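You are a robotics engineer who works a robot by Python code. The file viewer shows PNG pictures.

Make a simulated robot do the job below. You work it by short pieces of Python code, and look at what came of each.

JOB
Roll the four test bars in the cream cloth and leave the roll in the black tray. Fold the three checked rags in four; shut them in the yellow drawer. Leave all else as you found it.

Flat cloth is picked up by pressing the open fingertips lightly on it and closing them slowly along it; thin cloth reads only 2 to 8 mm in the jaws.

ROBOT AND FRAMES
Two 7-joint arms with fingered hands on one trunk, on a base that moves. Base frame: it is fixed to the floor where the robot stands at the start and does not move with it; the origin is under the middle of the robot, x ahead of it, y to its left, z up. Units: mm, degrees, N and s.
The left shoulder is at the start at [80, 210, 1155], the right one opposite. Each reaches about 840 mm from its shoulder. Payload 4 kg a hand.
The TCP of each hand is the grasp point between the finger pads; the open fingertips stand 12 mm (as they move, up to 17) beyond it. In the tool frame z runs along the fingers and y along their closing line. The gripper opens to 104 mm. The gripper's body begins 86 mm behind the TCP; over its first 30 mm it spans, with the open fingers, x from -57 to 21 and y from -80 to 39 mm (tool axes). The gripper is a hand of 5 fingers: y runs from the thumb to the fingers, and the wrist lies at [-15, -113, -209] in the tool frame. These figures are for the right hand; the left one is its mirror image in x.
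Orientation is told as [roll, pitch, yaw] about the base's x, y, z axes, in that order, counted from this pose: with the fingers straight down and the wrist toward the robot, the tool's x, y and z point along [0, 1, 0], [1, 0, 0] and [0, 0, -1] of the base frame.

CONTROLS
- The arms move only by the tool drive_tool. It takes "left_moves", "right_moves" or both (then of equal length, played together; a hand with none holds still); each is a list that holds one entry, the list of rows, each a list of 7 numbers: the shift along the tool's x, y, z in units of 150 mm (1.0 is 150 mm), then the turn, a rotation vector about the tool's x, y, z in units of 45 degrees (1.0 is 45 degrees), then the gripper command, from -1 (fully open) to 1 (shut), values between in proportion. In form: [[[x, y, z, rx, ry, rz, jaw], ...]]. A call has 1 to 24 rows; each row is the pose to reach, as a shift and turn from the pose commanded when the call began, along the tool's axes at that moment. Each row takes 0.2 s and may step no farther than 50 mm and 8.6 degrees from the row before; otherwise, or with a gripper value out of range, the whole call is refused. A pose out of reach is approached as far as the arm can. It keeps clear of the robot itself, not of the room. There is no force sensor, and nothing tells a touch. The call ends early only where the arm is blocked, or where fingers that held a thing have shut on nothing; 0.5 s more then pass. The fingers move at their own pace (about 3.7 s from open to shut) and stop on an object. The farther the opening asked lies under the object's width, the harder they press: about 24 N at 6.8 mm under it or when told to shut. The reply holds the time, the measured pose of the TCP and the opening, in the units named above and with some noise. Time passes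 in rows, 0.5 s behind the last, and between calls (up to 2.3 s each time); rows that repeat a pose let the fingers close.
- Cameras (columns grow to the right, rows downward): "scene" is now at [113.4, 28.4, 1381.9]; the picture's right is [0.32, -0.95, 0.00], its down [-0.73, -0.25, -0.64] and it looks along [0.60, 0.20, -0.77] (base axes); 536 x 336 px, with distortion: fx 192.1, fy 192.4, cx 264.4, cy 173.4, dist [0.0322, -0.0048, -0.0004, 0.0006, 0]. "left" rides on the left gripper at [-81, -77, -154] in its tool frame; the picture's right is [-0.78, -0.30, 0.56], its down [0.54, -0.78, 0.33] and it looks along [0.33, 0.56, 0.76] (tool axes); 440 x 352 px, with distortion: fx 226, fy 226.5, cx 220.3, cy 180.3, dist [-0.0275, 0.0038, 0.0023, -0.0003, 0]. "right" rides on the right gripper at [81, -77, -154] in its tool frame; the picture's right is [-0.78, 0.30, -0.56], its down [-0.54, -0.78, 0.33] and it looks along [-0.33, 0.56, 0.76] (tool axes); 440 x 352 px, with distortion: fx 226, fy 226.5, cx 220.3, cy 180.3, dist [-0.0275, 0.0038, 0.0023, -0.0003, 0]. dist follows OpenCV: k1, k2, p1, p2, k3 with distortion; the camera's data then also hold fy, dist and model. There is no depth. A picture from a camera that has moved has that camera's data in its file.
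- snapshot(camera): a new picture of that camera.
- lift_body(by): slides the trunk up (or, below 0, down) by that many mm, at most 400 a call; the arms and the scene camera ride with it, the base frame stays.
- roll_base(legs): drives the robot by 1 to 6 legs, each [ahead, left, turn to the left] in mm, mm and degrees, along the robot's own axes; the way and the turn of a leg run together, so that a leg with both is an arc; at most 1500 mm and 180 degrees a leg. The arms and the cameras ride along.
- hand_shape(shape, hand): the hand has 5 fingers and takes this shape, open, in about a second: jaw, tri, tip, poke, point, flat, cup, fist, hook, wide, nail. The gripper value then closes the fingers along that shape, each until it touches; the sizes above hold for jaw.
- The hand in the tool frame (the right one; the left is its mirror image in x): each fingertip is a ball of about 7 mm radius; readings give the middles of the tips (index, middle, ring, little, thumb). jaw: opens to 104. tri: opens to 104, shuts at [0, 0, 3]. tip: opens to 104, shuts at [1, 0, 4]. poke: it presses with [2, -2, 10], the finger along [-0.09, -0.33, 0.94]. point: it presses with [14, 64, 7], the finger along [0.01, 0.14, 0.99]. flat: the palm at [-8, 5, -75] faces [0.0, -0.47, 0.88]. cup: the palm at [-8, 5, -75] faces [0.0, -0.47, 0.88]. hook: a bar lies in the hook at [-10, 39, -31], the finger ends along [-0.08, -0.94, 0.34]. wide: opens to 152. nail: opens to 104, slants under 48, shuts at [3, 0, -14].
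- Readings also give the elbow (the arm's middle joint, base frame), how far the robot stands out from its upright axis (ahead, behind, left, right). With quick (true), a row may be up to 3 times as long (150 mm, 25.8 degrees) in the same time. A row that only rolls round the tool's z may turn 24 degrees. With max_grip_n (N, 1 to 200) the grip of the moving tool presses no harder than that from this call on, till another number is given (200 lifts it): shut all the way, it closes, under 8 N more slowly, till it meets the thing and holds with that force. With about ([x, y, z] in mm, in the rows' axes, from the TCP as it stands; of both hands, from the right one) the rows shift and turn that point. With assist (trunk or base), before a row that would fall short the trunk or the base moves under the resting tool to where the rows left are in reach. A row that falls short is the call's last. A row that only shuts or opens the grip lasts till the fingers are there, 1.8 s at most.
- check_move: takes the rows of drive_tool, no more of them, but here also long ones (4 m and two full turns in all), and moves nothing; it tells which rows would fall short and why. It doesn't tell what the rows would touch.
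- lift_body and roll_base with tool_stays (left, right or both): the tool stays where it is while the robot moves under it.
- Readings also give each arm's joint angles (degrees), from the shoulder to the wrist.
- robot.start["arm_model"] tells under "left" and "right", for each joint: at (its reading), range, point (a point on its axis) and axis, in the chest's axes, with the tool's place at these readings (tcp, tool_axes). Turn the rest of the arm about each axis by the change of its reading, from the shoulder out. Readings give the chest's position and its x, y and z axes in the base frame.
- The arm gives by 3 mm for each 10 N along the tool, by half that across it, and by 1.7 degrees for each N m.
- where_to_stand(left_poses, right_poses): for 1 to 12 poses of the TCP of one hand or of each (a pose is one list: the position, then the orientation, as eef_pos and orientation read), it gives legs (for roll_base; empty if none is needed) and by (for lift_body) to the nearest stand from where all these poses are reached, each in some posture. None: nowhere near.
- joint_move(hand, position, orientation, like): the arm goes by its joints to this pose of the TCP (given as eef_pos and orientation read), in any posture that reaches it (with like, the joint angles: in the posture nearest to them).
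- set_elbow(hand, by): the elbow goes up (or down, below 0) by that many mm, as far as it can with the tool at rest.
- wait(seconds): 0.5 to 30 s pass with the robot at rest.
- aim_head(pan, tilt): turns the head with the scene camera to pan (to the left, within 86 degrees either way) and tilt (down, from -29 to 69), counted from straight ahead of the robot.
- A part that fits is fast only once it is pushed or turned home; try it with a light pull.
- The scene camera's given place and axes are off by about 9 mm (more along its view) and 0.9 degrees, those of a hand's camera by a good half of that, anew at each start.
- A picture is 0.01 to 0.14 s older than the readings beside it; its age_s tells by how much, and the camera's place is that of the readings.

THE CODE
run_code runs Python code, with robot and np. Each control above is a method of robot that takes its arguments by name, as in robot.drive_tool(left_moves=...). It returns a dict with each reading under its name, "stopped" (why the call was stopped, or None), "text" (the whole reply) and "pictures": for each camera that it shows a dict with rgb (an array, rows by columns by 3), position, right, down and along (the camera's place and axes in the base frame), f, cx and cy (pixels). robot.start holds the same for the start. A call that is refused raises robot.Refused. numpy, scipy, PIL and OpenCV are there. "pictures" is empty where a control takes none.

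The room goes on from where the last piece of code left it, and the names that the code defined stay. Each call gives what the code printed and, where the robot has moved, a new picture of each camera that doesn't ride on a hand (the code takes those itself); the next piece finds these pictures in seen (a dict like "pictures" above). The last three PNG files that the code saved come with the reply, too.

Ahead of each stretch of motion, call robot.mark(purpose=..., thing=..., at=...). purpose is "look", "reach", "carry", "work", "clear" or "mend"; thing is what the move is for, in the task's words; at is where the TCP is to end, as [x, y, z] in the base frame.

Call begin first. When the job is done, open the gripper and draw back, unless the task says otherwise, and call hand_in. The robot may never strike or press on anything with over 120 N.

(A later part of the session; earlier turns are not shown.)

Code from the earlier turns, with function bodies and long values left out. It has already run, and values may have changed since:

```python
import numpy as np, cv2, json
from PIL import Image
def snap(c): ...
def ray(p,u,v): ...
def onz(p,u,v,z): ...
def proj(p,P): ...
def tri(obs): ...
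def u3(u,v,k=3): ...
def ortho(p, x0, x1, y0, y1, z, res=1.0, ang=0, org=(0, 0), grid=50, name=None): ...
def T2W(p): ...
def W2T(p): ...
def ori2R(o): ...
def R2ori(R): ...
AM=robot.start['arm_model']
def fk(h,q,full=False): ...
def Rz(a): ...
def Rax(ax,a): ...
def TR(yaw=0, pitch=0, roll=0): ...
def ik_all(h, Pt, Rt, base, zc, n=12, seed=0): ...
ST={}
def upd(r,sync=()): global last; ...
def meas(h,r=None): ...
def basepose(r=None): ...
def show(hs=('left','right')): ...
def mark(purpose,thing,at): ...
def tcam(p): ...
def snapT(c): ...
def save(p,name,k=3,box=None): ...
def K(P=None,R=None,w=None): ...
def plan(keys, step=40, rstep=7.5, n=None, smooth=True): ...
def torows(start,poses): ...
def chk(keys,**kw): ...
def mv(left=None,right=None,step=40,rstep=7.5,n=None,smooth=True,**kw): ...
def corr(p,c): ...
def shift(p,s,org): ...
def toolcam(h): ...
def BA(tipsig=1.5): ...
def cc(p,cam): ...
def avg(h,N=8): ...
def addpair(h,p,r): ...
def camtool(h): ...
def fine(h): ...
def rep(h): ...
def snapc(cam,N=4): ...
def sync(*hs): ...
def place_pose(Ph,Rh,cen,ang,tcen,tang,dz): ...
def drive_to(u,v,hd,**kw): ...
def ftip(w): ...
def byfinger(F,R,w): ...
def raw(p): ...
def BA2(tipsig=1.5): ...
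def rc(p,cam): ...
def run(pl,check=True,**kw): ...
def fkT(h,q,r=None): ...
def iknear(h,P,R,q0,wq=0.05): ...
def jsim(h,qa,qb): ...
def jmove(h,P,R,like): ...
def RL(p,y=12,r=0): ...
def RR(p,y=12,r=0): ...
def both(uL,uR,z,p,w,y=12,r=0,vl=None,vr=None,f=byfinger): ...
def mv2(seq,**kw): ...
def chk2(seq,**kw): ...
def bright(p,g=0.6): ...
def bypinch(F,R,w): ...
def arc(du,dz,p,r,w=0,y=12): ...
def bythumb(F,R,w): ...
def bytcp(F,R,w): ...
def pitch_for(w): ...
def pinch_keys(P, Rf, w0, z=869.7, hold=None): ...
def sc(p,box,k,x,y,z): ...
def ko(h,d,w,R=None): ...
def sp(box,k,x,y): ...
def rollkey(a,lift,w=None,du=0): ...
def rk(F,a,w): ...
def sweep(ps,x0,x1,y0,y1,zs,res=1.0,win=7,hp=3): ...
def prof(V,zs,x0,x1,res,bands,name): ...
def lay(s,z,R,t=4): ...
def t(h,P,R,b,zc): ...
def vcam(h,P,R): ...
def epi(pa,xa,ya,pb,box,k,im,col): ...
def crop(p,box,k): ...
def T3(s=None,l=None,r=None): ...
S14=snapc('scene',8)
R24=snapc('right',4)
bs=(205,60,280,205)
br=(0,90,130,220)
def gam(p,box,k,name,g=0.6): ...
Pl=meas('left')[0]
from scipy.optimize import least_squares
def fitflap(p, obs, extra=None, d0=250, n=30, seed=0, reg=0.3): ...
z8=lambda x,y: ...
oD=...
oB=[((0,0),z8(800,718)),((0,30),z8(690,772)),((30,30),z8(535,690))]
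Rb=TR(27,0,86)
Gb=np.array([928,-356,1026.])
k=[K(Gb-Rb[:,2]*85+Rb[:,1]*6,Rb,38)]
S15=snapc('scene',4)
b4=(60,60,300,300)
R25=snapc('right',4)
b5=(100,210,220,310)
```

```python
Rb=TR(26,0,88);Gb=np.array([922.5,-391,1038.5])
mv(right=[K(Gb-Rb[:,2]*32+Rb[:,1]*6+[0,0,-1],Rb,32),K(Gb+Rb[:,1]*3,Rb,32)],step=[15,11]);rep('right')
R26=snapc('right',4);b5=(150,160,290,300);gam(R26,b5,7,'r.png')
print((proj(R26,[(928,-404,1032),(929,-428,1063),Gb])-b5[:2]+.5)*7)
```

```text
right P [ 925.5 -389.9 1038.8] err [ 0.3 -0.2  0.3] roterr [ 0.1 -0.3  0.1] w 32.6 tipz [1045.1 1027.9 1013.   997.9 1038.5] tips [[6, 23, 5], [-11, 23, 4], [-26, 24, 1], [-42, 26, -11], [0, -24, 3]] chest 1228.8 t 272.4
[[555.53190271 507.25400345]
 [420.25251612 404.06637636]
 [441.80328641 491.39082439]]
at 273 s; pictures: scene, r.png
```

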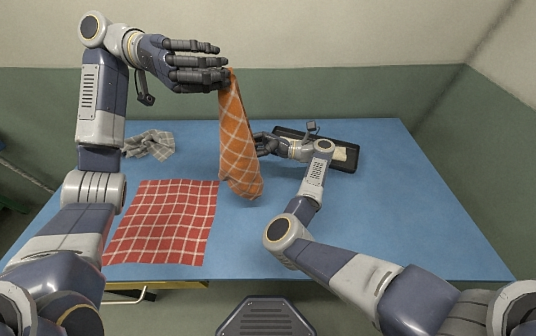

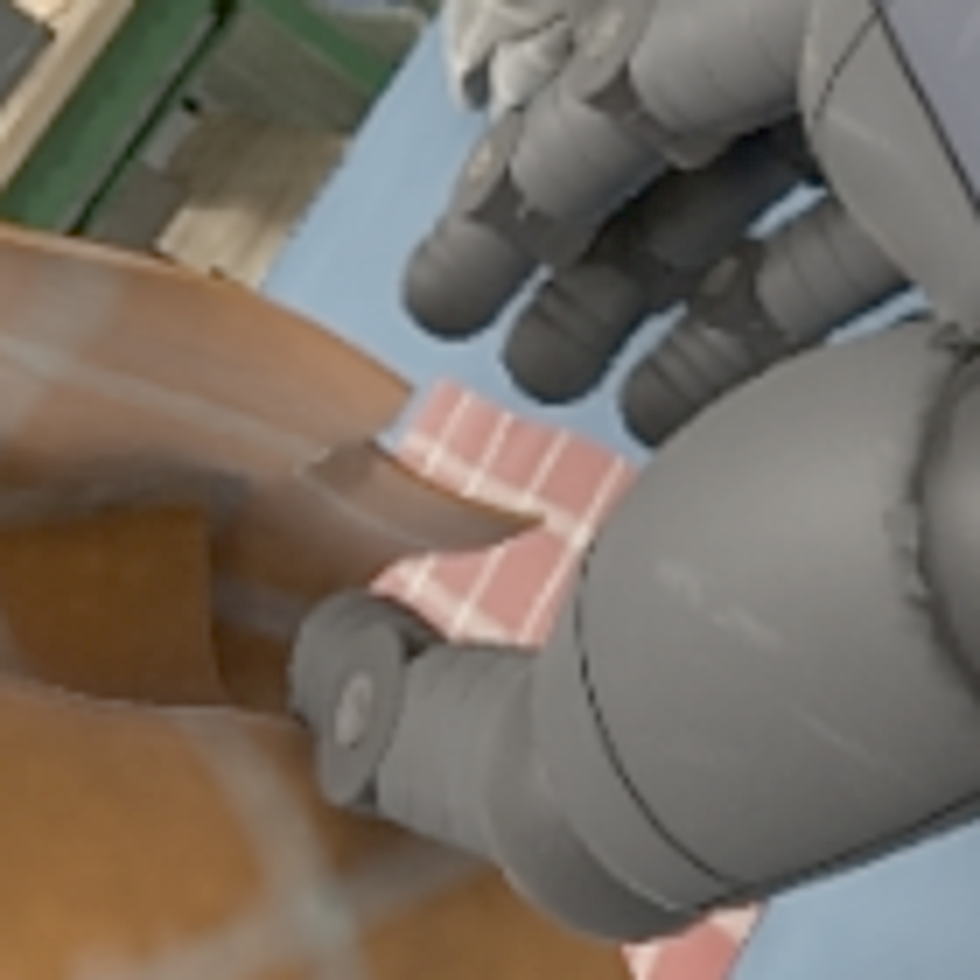

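```python
mv(right=[K(Gb+Rb[:,2]*2,Rb,14),K(Gb+Rb[:,2]*2-Rb[:,1]*1,Rb,0),K()],n=[2,2,3],smooth=False,max_grip_n=12);rep('right')
R26=snapc('right',4);gam(R26,b5,7,'r.png')
```

```text
right P [ 921.1 -389.3 1039.1] err [0.4 0.4 0.6] roterr [ 0.1 -0.3  0.1] w 0.0 tipz [1046.1 1028.1 1012.5  997.9 1038.2] tips [[7, 5, 5], [-11, 2, 5], [-27, 0, 1], [-42, 2, -12], [-1, -6, 4]] chest 1228.8 t 276.7
at 277 s; pictures: scene, r.png
```

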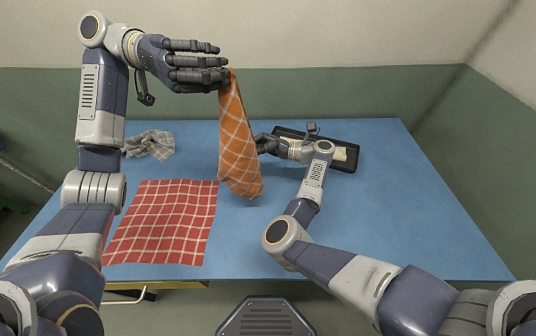

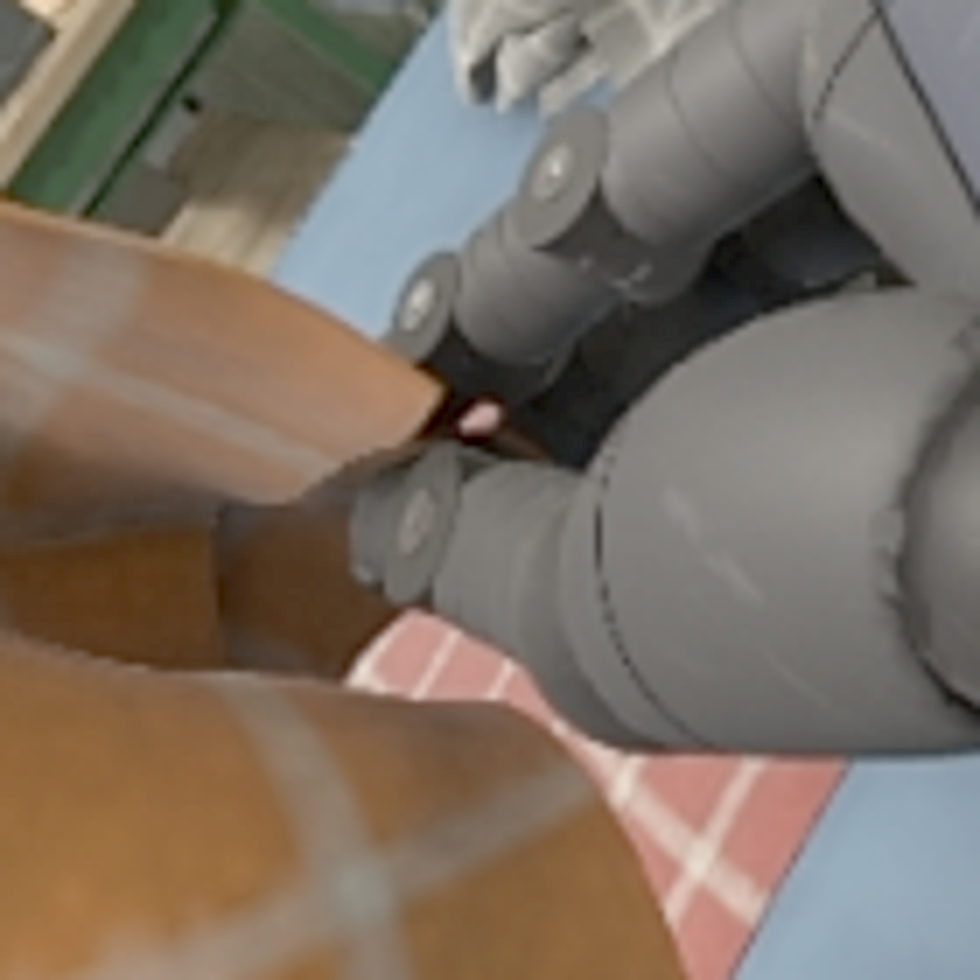

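```python
mark('work','spread the orange rag',(915,-535,1195))
RP=ST['left'][1].copy()
kl=[K((868,-335,1265),RP),K((875,-292,1205),TR(-75,-80,0)@Rz(65))]
kr=[K((932,-478,1090),TR(20,-6,68)),K((915,-530,1195),TR(8,-22,35))]
mv(left=kl,right=kr,step=24);show()
S15=snapc('scene',2);R26=snapc('right',2)
save(S15,'s.png',5,(100,20,400,240));save(R26,'r.png',3)
```

```text
t 279.7 base [ 383.3 -438.7   -0.9] chest z 1227.7
left P [ 875.  -292.5 1204.7] ori [  79.1  -24.6 -160.3] err [-0.  -0.5 -0.3] w 3.7 q [37.9, 59.3, -31.4, 64.7, 136.9, -107.8, -123.7] elb [ 661.  -74. 1060.]
right P [ 914.7 -529.9 1195.9] ori [ 34.9 -21.9   8.1] err [-0.3  0.1  0.9] w 0.0 q [-29.4, 61.1, 42.3, 109.3, 11.2, -110.0, -7.5] elb [ 679. -519. 1070.]
at 282 s; pictures: scene, s.png, r.png
```

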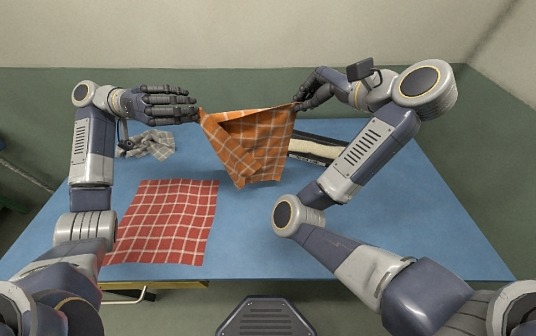

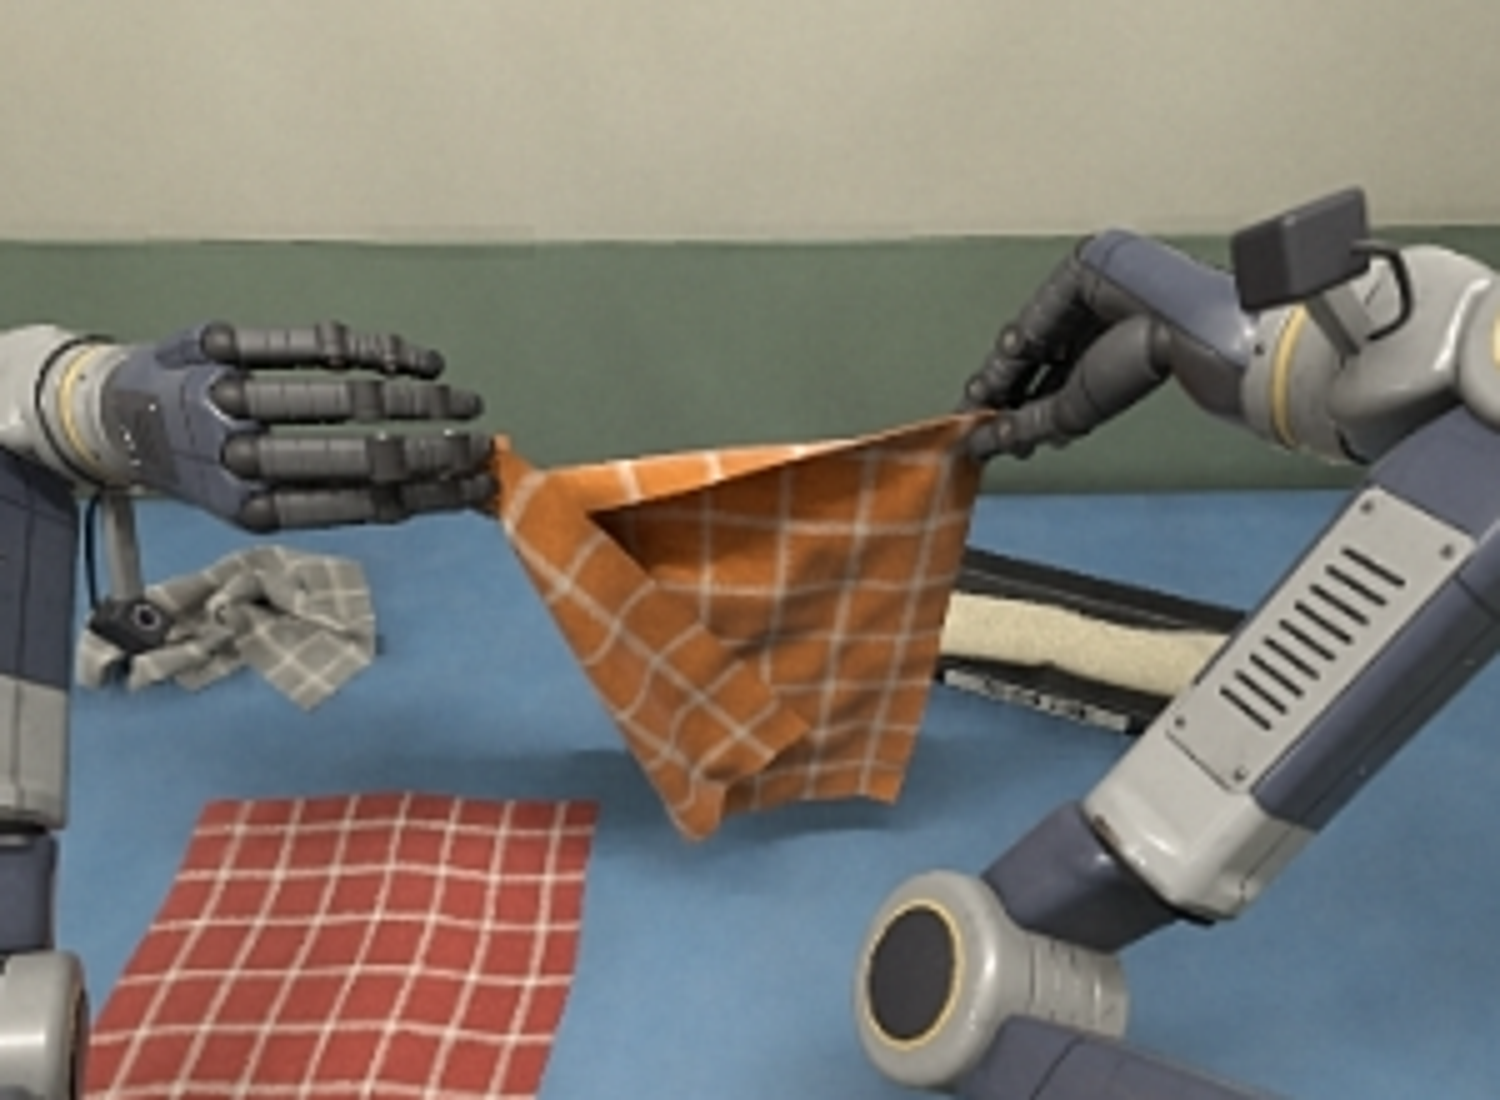

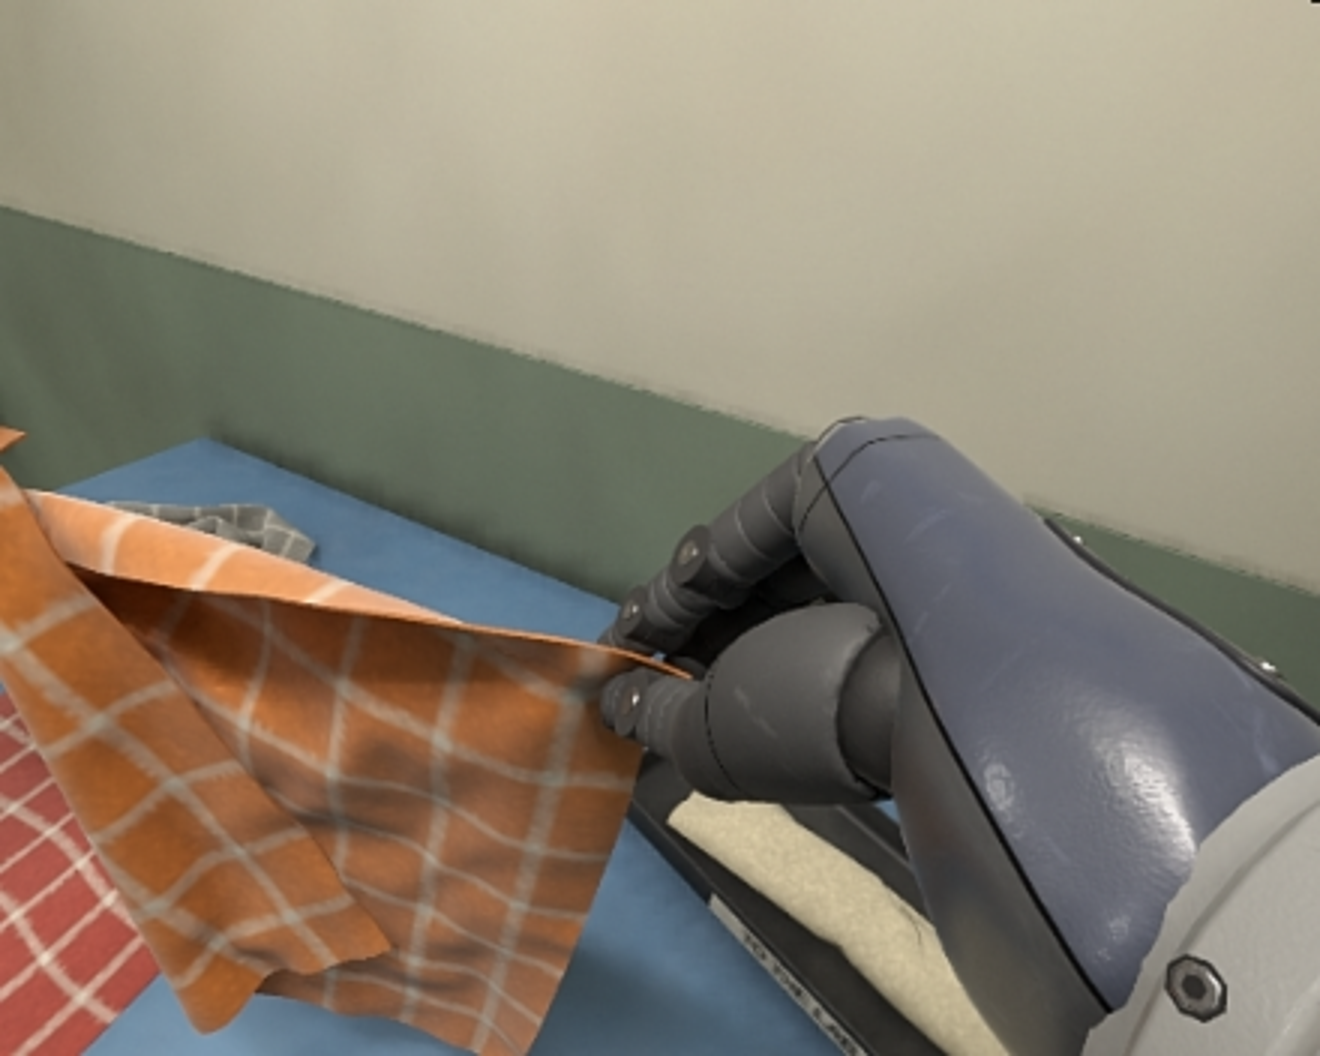

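```python
def follow(h,keys,**kw):
    q=np.array(last[h+'_joint angles']);em=0
    for P_,R,w in plan({h:keys},**kw)[h]:
        q,e=iknear(h,P_,R,q);em=max(em,e)
    pts=fkT(h,q)[2];return q.round(),round(em,1),'elb',pts[3].round(),'wrist',pts[5].round()
for P,a in [((930,-480,1295),(-45,-30,-35)),((930,-480,1295),(-35,-35,-40)),((950,-450,1295),(-55,-40,-20)),((950,-520,1295),(-60,-40,-25)),((960,-400,1295),(-20,-35,-40))]:
    R=TR(*a);d=R[:,0]+R[:,2];print(P,a,'diag az',round(np.degrees(np.arctan2(d[1],d[0]))),'el',round(np.degrees(np.arcsin(d[2]/2**.5))),follow('right',[K(P,R)]))
b=basepose();zc=last['chest position'][2]
for P,a in [((870,-440,1025),(60,0,-85)),((870,-440,1025),(40,0,-85)),((870,-440,1025),(60,0,-55))]:
    print(P,a);t('left',P,TR(*a),b,zc)
```

```text
(930, -480, 1295) (-45, -30, -35) diag az -26 el -59 (array([ -50.,   99.,   35.,   20., -122., -114.,   39.]), np.float64(0.5), 'elb', array([ 651., -420., 1256.]), 'wrist', array([ 872., -271., 1394.]))
(930, -480, 1295) (-35, -35, -40) diag az -26 el -55 (array([ -45.,   87.,   -4.,   36.,  -90., -114.,   26.]), np.float64(0.0), 'elb', array([ 679., -447., 1191.]), 'wrist', array([ 845., -270., 1369.]))
(950, -450, 1295) (-55, -40, -20) diag az -19 el -44 (array([ -50.,  102.,   49.,    9., -137., -114.,   61.]), np.float64(4.0), 'elb', array([ 647., -420., 1275.]), 'wrist', array([ 868., -243., 1376.]))
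(950, -520, 1295) (-60, -40, -25) diag az -30 el -46 (array([ -45.,   97.,   39.,   18., -131., -114.,   52.]), np.float64(0.8), 'elb', array([ 668., -434., 1250.]), 'wrist', array([ 907., -299., 1372.]))
(960, -400, 1295) (-20, -35, -40) diag az -11 el -55 (array([ -48.,   94.,  -18.,   22.,  -69., -108.,   35.]), np.float64(0.1), 'elb', array([ 673., -438., 1227.]), 'wrist', array([ 823., -219., 1369.]))
(870, -440, 1025) (60, 0, -85)
left (870, -440, 1025) -> [([48, -21, -81, 106, -90, -40, 153], [376, -297, 949], 19), ([43, -10, -85, 106, -82, -51, 154], [412, -252, 933], 18)]
(870, -440, 1025) (40, 0, -85)
left (870, -440, 1025) -> [([-40, -9, 7, 113, -50, -28, 136], [414, -189, 935], 34), ([36, -19, -56, 113, -26, -16, 97], [368, -278, 947], 34)]
(870, -440, 1025) (60, 0, -55)
left (870, -440, 1025) -> [([-73, 18, 30, 111, -56, -80, 107], [476, -308, 938], 34), ([-50, 16, 2, 111, -51, -86, 111], [505, -281, 935], 29)]
at 282 s; pictures: none, as the robot has not moved
```

```python
RL1=ST['left'][1]
kr=[K((905,-525,1290),TR(-3,-35,0)),K(),K((900,-520,1295),TR(-14,-35,-20)),K((895,-515,1295),TR(-25,-35,-40))]
kl=[K((880,-335,1135),RL1),K(None,None,30),K((850,-295,1100),TR(-50,-70,-5),40),K((790,-370,1040),TR(30,0,-80),40)]
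for i in range(1,5): print(i,'R',follow('right',kr[:i]),'\n  L',follow('left',kl[:i]))
chk({'left':kl,'right':kr});
t('right',(895,-515,1295),TR(-25,-35,-40),b,zc)
for s in sorted(ik_all('right',(895,-515,1295),TR(-25,-35,-40),b,zc,20),key=lambda s:s[1][2]): print(s)
```

```text
1 R (array([ -33.,   68.,    3.,  110.,  -34., -105.,   -2.]), np.float64(0.0), 'elb', array([ 692., -510., 1096.]), 'wrist', array([ 692., -529., 1396.])) 
  L (array([  35.,   52.,  -35.,   64.,  131., -106., -133.]), np.float64(0.0), 'elb', array([ 650.,  -98., 1029.]), 'wrist', array([ 930., -102., 1138.]))
2 R (array([ -31.,   68.,    2.,  110.,  -33., -106.,   -0.]), np.float64(0.0), 'elb', array([ 697., -517., 1096.]), 'wrist', array([ 691., -529., 1396.])) 
  L (array([  35.,   52.,  -35.,   64.,  131., -106., -133.]), np.float64(0.0), 'elb', array([ 650.,  -98., 1029.]), 'wrist', array([ 930., -102., 1138.]))
3 R (array([ -33.,   71.,  -15.,   93.,  -58., -111.,    5.]), np.float64(0.0), 'elb', array([ 701., -512., 1111.]), 'wrist', array([ 711., -414., 1395.])) 
  L (array([ 61.,  10., -36., 105., 108., -72., -69.]), np.float64(0.0), 'elb', array([ 477., -196.,  929.]), 'wrist', array([ 725.,  -95., 1064.]))
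4 R (array([ -38.,   75.,  -16.,   68.,  -81., -114.,    7.]), np.float64(0.0), 'elb', array([ 692., -484., 1129.]), 'wrist', array([ 774., -323., 1369.])) 
  L (array([ 61., -45., -36., 133.,  54., -58.,   2.]), np.float64(0.0), 'elb', array([ 346., -422., 1029.]), 'wrist', array([ 588., -246., 1062.]))
29 rows: every row is in reach
left fingertips at the last pose, as now bent (base frame): [[873.0, -124.0, 1044.0], [869.0, -123.0, 1029.0], [862.0, -122.0, 1013.0], [852.0, -111.0, 1000.0], [860.0, -133.0, 1041.0]]
right fingertips at the last pose, as now bent (base frame): [[1014.0, -235.0, 1292.0], [1003.0, -247.0, 1299.0], [992.0, -255.0, 1310.0], [983.0, -257.0, 1326.0], [1002.0, -238.0, 1290.0]]
right (895, -515, 1295) -> [([-43, 74, -7, 67, -88, -108, 7], [669, -463, 1124], 7), ([-41, 74, -10, 67, -86, -110, 7], [675, -470, 1126], 5)]
(array([ -49.,   74.,    4.,   67.,  -97., -102.,    8.]), array([ 644., -439., 1124.]), 13)
(array([ -45.,   73.,   -2.,   67.,  -92., -106.,    7.]), array([ 659., -454., 1124.]), 9)
(array([ -44.,   74.,   -4.,   67.,  -90., -107.,    7.]), array([ 664., -458., 1124.]), 8)
(array([ -43.,   74.,   -7.,   67.,  -88., -108.,    7.]), array([ 669., -463., 1124.]), 7)
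(array([ -51.,   74.,    8.,   67., -100., -100.,    8.]), array([ 635., -431., 1125.]), 15)
(array([ -42.,   74.,   -8.,   67.,  -87., -109.,    7.]), array([ 672., -467., 1126.]), 6)
(array([ -41.,   74.,  -10.,   67.,  -86., -110.,    7.]), array([ 675., -470., 1126.]), 5)
(array([ -42.,   74.,   -9.,   67.,  -86., -110.,    7.]), array([ 674., -468., 1126.]), 5)
(array([ -41.,   74.,  -11.,   67.,  -85., -111.,    7.]), array([ 677., -472., 1127.]), 4)
(array([ -40.,   74.,  -12.,   67.,  -84., -112.,    8.]), array([ 681., -476., 1128.]), 3)
(array([ -55.,   74.,   14.,   67., -105.,  -97.,    9.]), array([ 620., -418., 1129.]), 18)
(array([ -39.,   74.,  -14.,   67.,  -82., -112.,    8.]), array([ 684., -480., 1129.]), 3)
(array([ -39.,   74.,  -14.,   67.,  -82., -112.,    8.]), array([ 684., -480., 1129.]), 3)
(array([ -38.,   74.,  -15.,   67.,  -81., -113.,    8.]), array([ 686., -482., 1129.]), 2)
(array([ -38.,   75.,  -15.,   67.,  -81., -113.,    8.]), array([ 686., -482., 1130.]), 2)
(array([ -58.,   75.,   19.,   67., -110.,  -94.,   10.]), array([ 607., -408., 1134.]), 21)
at 282 s; pictures: scene
```

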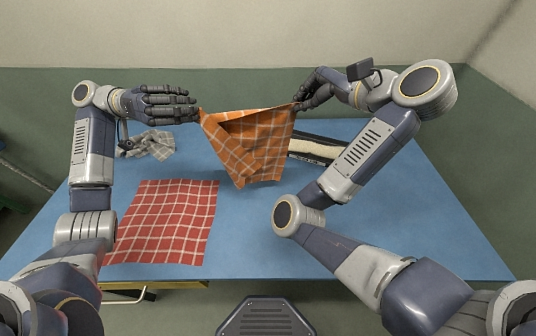

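```python
def followb(h,keys,db,**kw):
    # as follow(), with the base shifted by db (du,dv) and the hand riding along
    db=np.array([db[0],db[1],0.]);q=np.array(last[h+'_joint angles']);em=0;out=[]
    ks=[(None if k[0] is None else k[0]-db,k[1],k[2]) for k in keys];lo,hi=np.array(AM[h]['range']).T;mg=999
    for P_,R,w in plan({h:ks},**kw)[h]:
        q,e=iknear(h,P_,R,q);em=max(em,e);mg=min(mg,np.minimum(q-lo,hi-q).min())
    pts=fkT(h,q)[2]+db;return q.round().astype(int).tolist(),'err',round(em,1),'margin',round(mg),'elb',pts[3].round().tolist(),'wrist',pts[5].round().tolist()
db=(280-383.3,-500+438.7)
vA,vB=-352,-594
kl=[K((655,vA,1172),TR(-78,-78,0)@Rz(62)),K((685,vA,1145),TR(-78,-76,0)@Rz(55)),K((790,vA,1035),TR(-72,-65,0)@Rz(30)),K((905,vA,925),TR(-62,-52,0)@Rz(5)),K((940,vA,898),TR(-60,-45,0))]
kr=[K((660,vB,1162),TR(20,-10,42)),K((690,vB,1135),TR(18,-8,38)),K((795,vB,1025),TR(10,-5,25)),K((915,vB,905),TR(3,0,12)),K((950,vB,882),TR(0,5,8))]
for i in range(1,6): print(i,'R',followb('right',kr[:i],db),'\n  L',followb('left',kl[:i],db))
```

```text
1 R ([17, 41, -1, 125, 68, -114, 35], 'err', np.float64(0.1), 'margin', 1, 'elb', [534.0, -770.0, 989.0], 'wrist', [583.0, -783.0, 1286.0]) 
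  L ([51, 42, -34, 91, 138, -109, -111], 'err', np.float64(0.0), 'margin', 6, 'elb', [478.0, -144.0, 993.0], 'wrist', [716.0, -121.0, 1176.0])
2 R ([16, 39, -5, 122, 60, -111, 29], 'err', np.float64(0.1), 'margin', 1, 'elb', [527.0, -768.0, 983.0], 'wrist', [606.0, -769.0, 1273.0]) 
  L ([49, 42, -36, 84, 135, -109, -111], 'err', np.float64(0.0), 'margin', 6, 'elb', [481.0, -147.0, 992.0], 'wrist', [739.0, -120.0, 1144.0])
3 R ([13, 33, -17, 106, 33, -92, 17], 'err', np.float64(0.1), 'margin', 1, 'elb', [500.0, -756.0, 965.0], 'wrist', [686.0, -717.0, 1198.0]) 
  L ([45, 42, -40, 62, 124, -98, -110], 'err', np.float64(0.0), 'margin', 6, 'elb', [492.0, -153.0, 994.0], 'wrist', [786.0, -114.0, 1041.0])
4 R ([6, 41, -23, 71, 17, -71, 18], 'err', np.float64(0.1), 'margin', 1, 'elb', [541.0, -742.0, 989.0], 'wrist', [805.0, -658.0, 1107.0]) 
  L ([36, 44, -41, 42, 119, -74, -104], 'err', np.float64(0.0), 'margin', 6, 'elb', [521.0, -170.0, 1002.0], 'wrist', [817.0, -134.0, 966.0])
5 R ([1, 50, -23, 53, 15, -68, 20], 'err', np.float64(0.1), 'margin', 1, 'elb', [578.0, -729.0, 1022.0], 'wrist', [855.0, -638.0, 1096.0]) 
  L ([31, 48, -42, 35, 118, -66, -101], 'err', np.float64(0.0), 'margin', 6, 'elb', [544.0, -175.0, 1017.0], 'wrist', [839.0, -147.0, 966.0])
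at 282 s; pictures: none, as the robot has not moved
```

```python
mark('work','spread the orange rag',(950,vB,882))
drive_to(278,-500,-1)
mv(left=kl,right=kr,step=[30,16,22,22,14],rstep=7)
show()
S15=snapc('scene',6);R26=snapc('right',4);L14=snapc('left',4)
save(S15,'s.png',5,(140,80,400,260));save(R26,'r.png',3);save(L14,'l.png',3)
```

```text
leg [-1.043e+02 -6.310e+01 -1.000e-01]
t 293.3 base [ 280.1 -499.5   -0.9] chest z 1227.4
left P [ 941.2 -351.3  897.6] ori [  0.2 -45.3 -60.2] err [ 1.2  0.7 -0.4] w 3.5 q [30.5, 48.0, -39.0, 34.8, 115.7, -67.0, -101.0] elb [ 542. -178. 1015.]
right P [ 950.8 -594.2  882.2] ori [8.2 4.9 0.2] err [ 0.8 -0.2  0.2] w 0.0 q [4.0, 51.3, -29.8, 53.9, 19.1, -67.4, 22.5] elb [ 579. -744. 1026.]
at 293 s; pictures: scene, s.png, r.png, l.png
```

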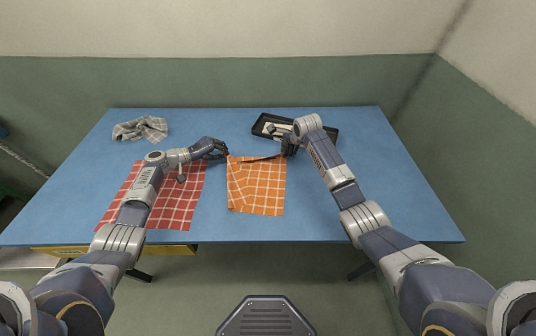

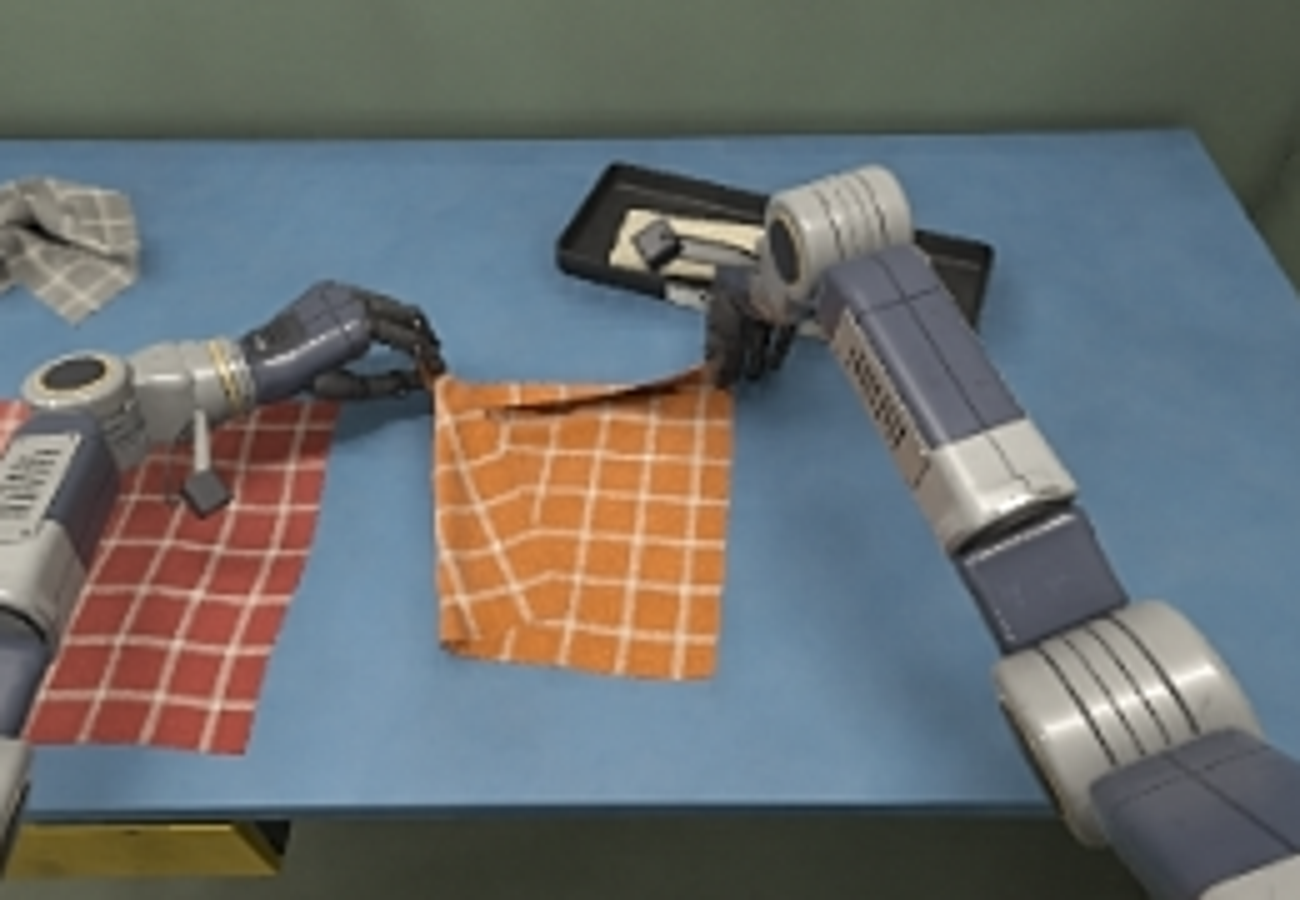

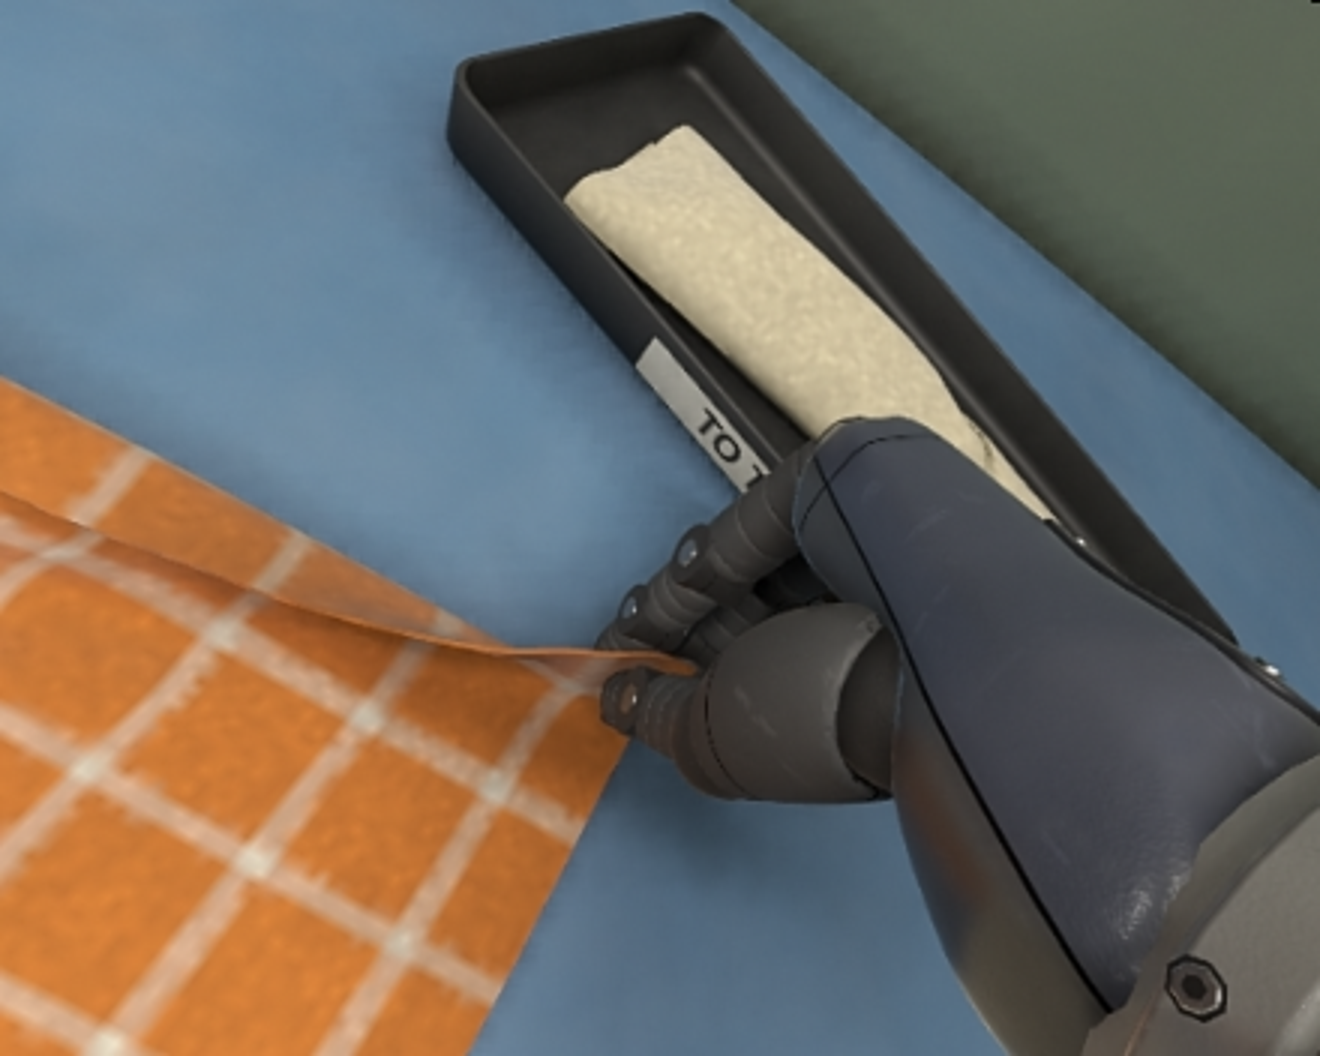

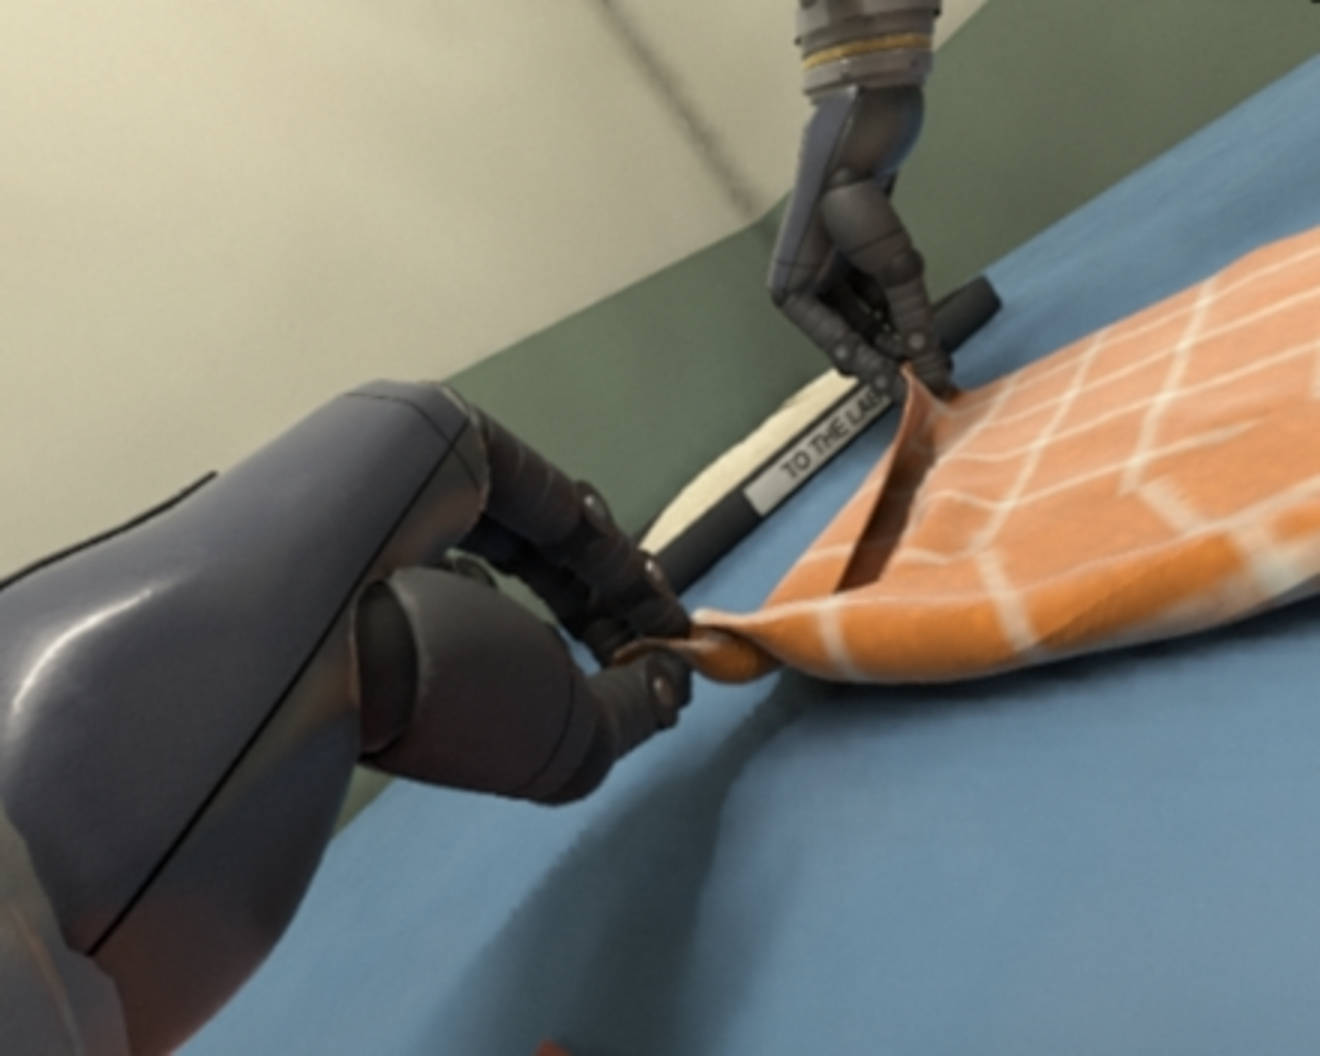

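```python
mark('reach','orange rag, pleat',(735,-430,872))
P,R,_=ST['left']
mv(left=[K(P,R,26),K(P+[-6,25,6],R,30),K((880,-320,950),TR(-66,-30,0),44),K((770,-380,945),TR(-75,-8,0),50)],n=[2,2,None,None],step=35,rstep=8)
show()
S15=snapc('scene',8);L14=snapc('left',5);R26=snapc('right',4)
save(L14,'l.png',3)
Image.fromarray(np.hstack([ortho(p,660,1000,-630,-270,864,0.5,grid=20) for p in (S15,L14)])).save('o.png')
```

```text
t 296.6 base [ 280.1 -499.5   -0.9] chest z 1227.8
left P [ 769.9 -379.8  945. ] ori [  0.1  -8.  -75. ] err [-0.1  0.2 -0. ] w 49.7 q [51.9, 52.6, -69.1, 90.2, 84.0, -75.8, -48.3] elb [ 496. -101. 1040.]
right P [ 950.7 -594.6  882.2] ori [8.2 4.9 0.2] err [ 0.7 -0.6  0.2] w 0.0 q [4.0, 51.3, -29.8, 53.7, 19.1, -67.3, 22.5] elb [ 579. -743. 1027.]
at 297 s; pictures: scene, l.png, o.png
```

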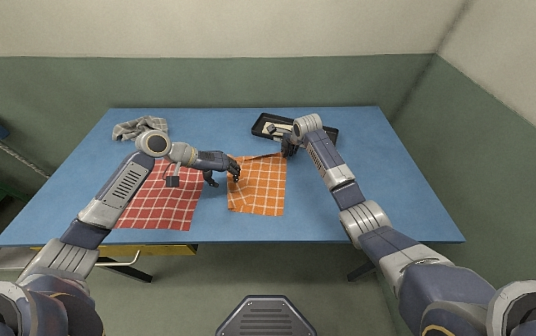

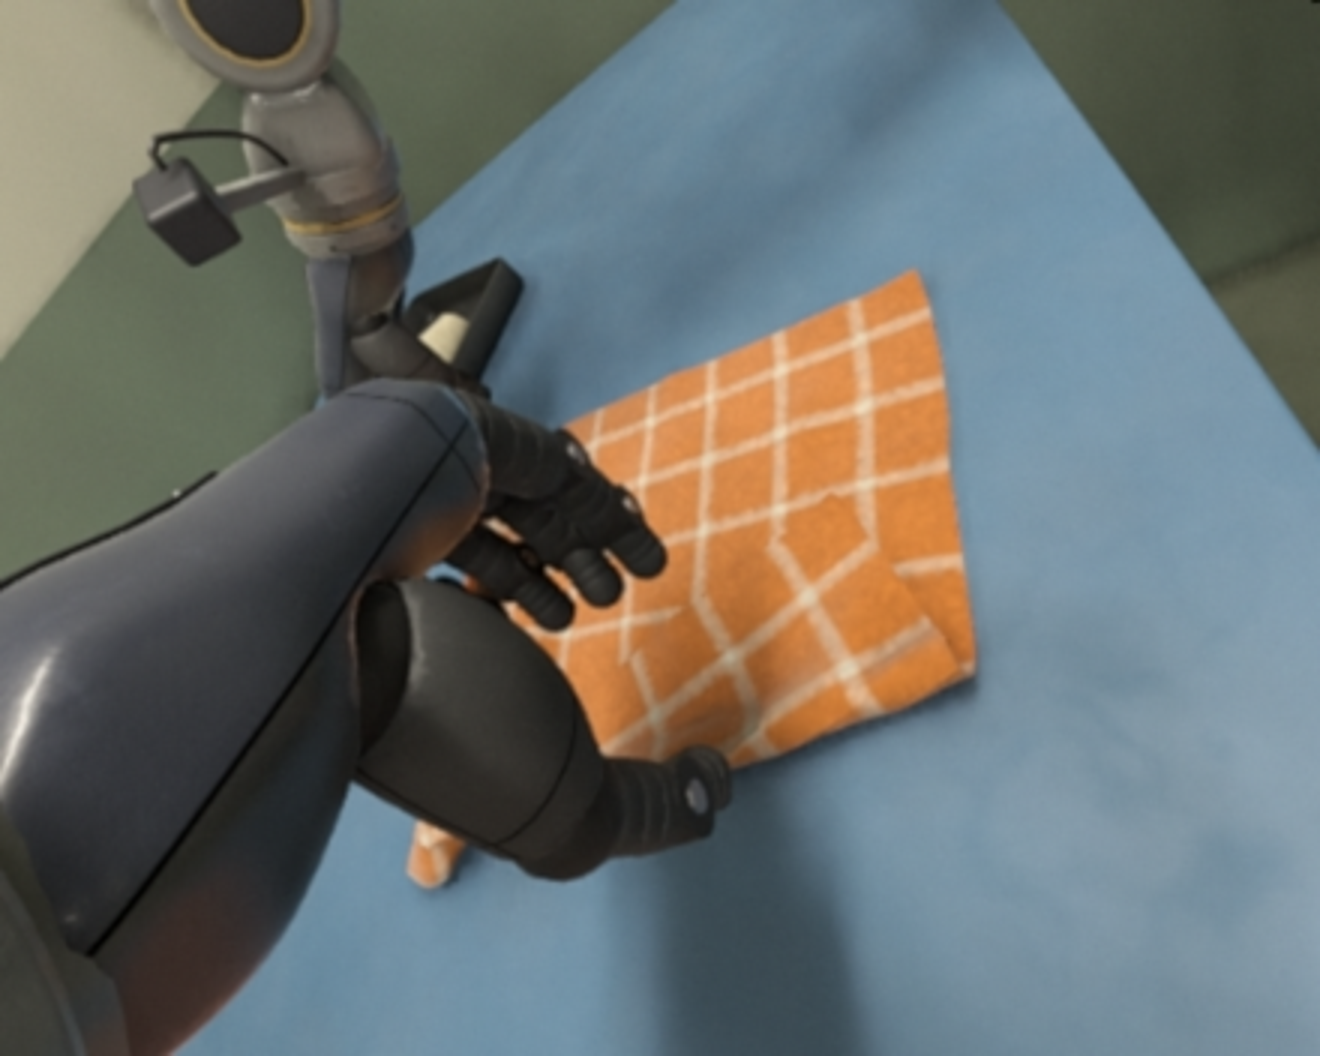

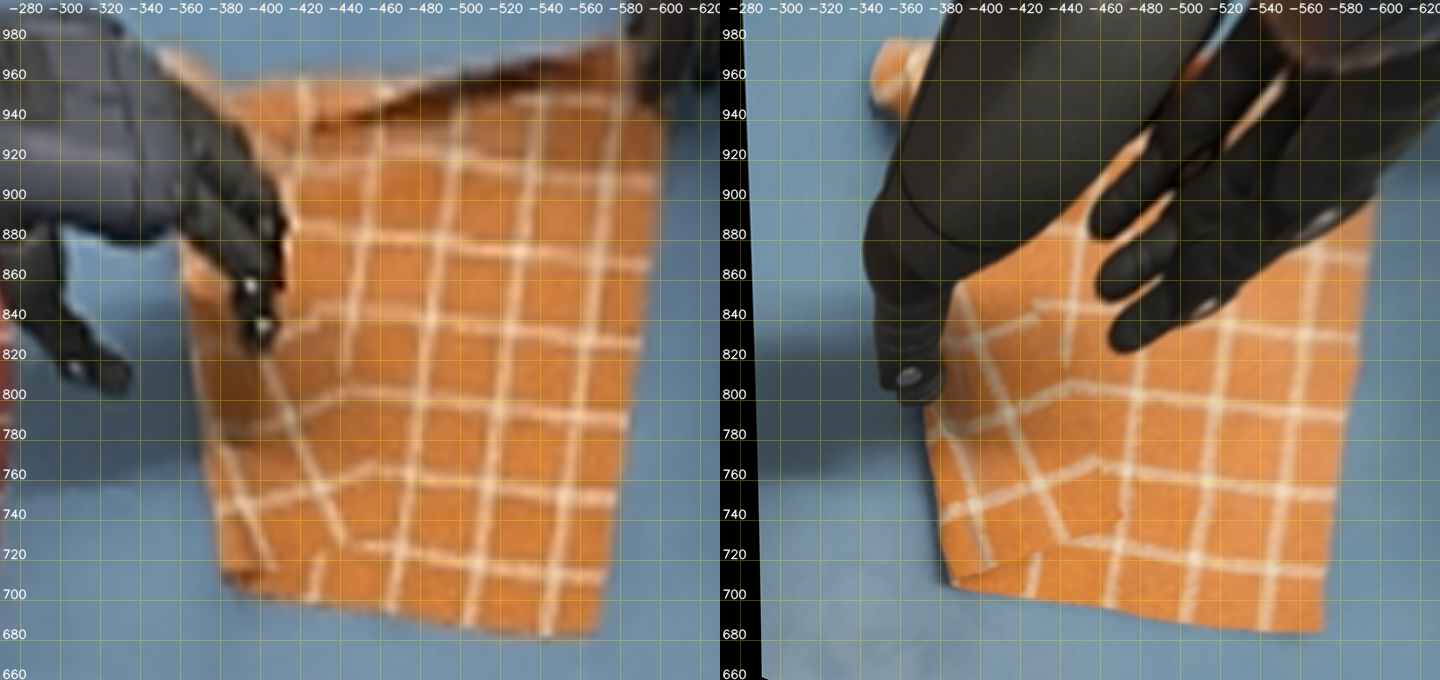

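```python
print(ftip(50))
mark('work','smooth the orange rag',(730,-280,875))
F0=np.array([759,-452,869.0]);dd=np.array([np.cos(np.radians(98.5)),np.sin(np.radians(98.5)),0])
def kd(s,z,yaw,p=12):
    R=TR(yaw,p,0);F=F0+dd*s;F[2]=z;return K(byfinger(F,R,50),R,50)
mv(left=[kd(0,895,-70,9),kd(0,869,-70),kd(50,869,-78)],step=[25,10,12],smooth=False)
rep('left')
S15=snapc('scene',6);L14=snapc('left',4)
save(L14,'l.png',3);ortho(S15,660,1000,-630,-240,864,0.5,grid=20,name='o.png');
```

```text
[ 0.  32.3  3.7]
left P [ 746.1 -372.7  880.3] err [ 0.9 -0.3  1. ] roterr [-0.1 -0.2  0.3] w 50.4 tipz [870.  870.2 873.5 884.6 883.3] tips [[-6, 33, 4], [11, 32, 4], [28, 32, 0], [42, 34, -11], [0, -32, 4]] chest 1227.6 t 299.7
at 300 s; pictures: scene, l.png, o.png
```

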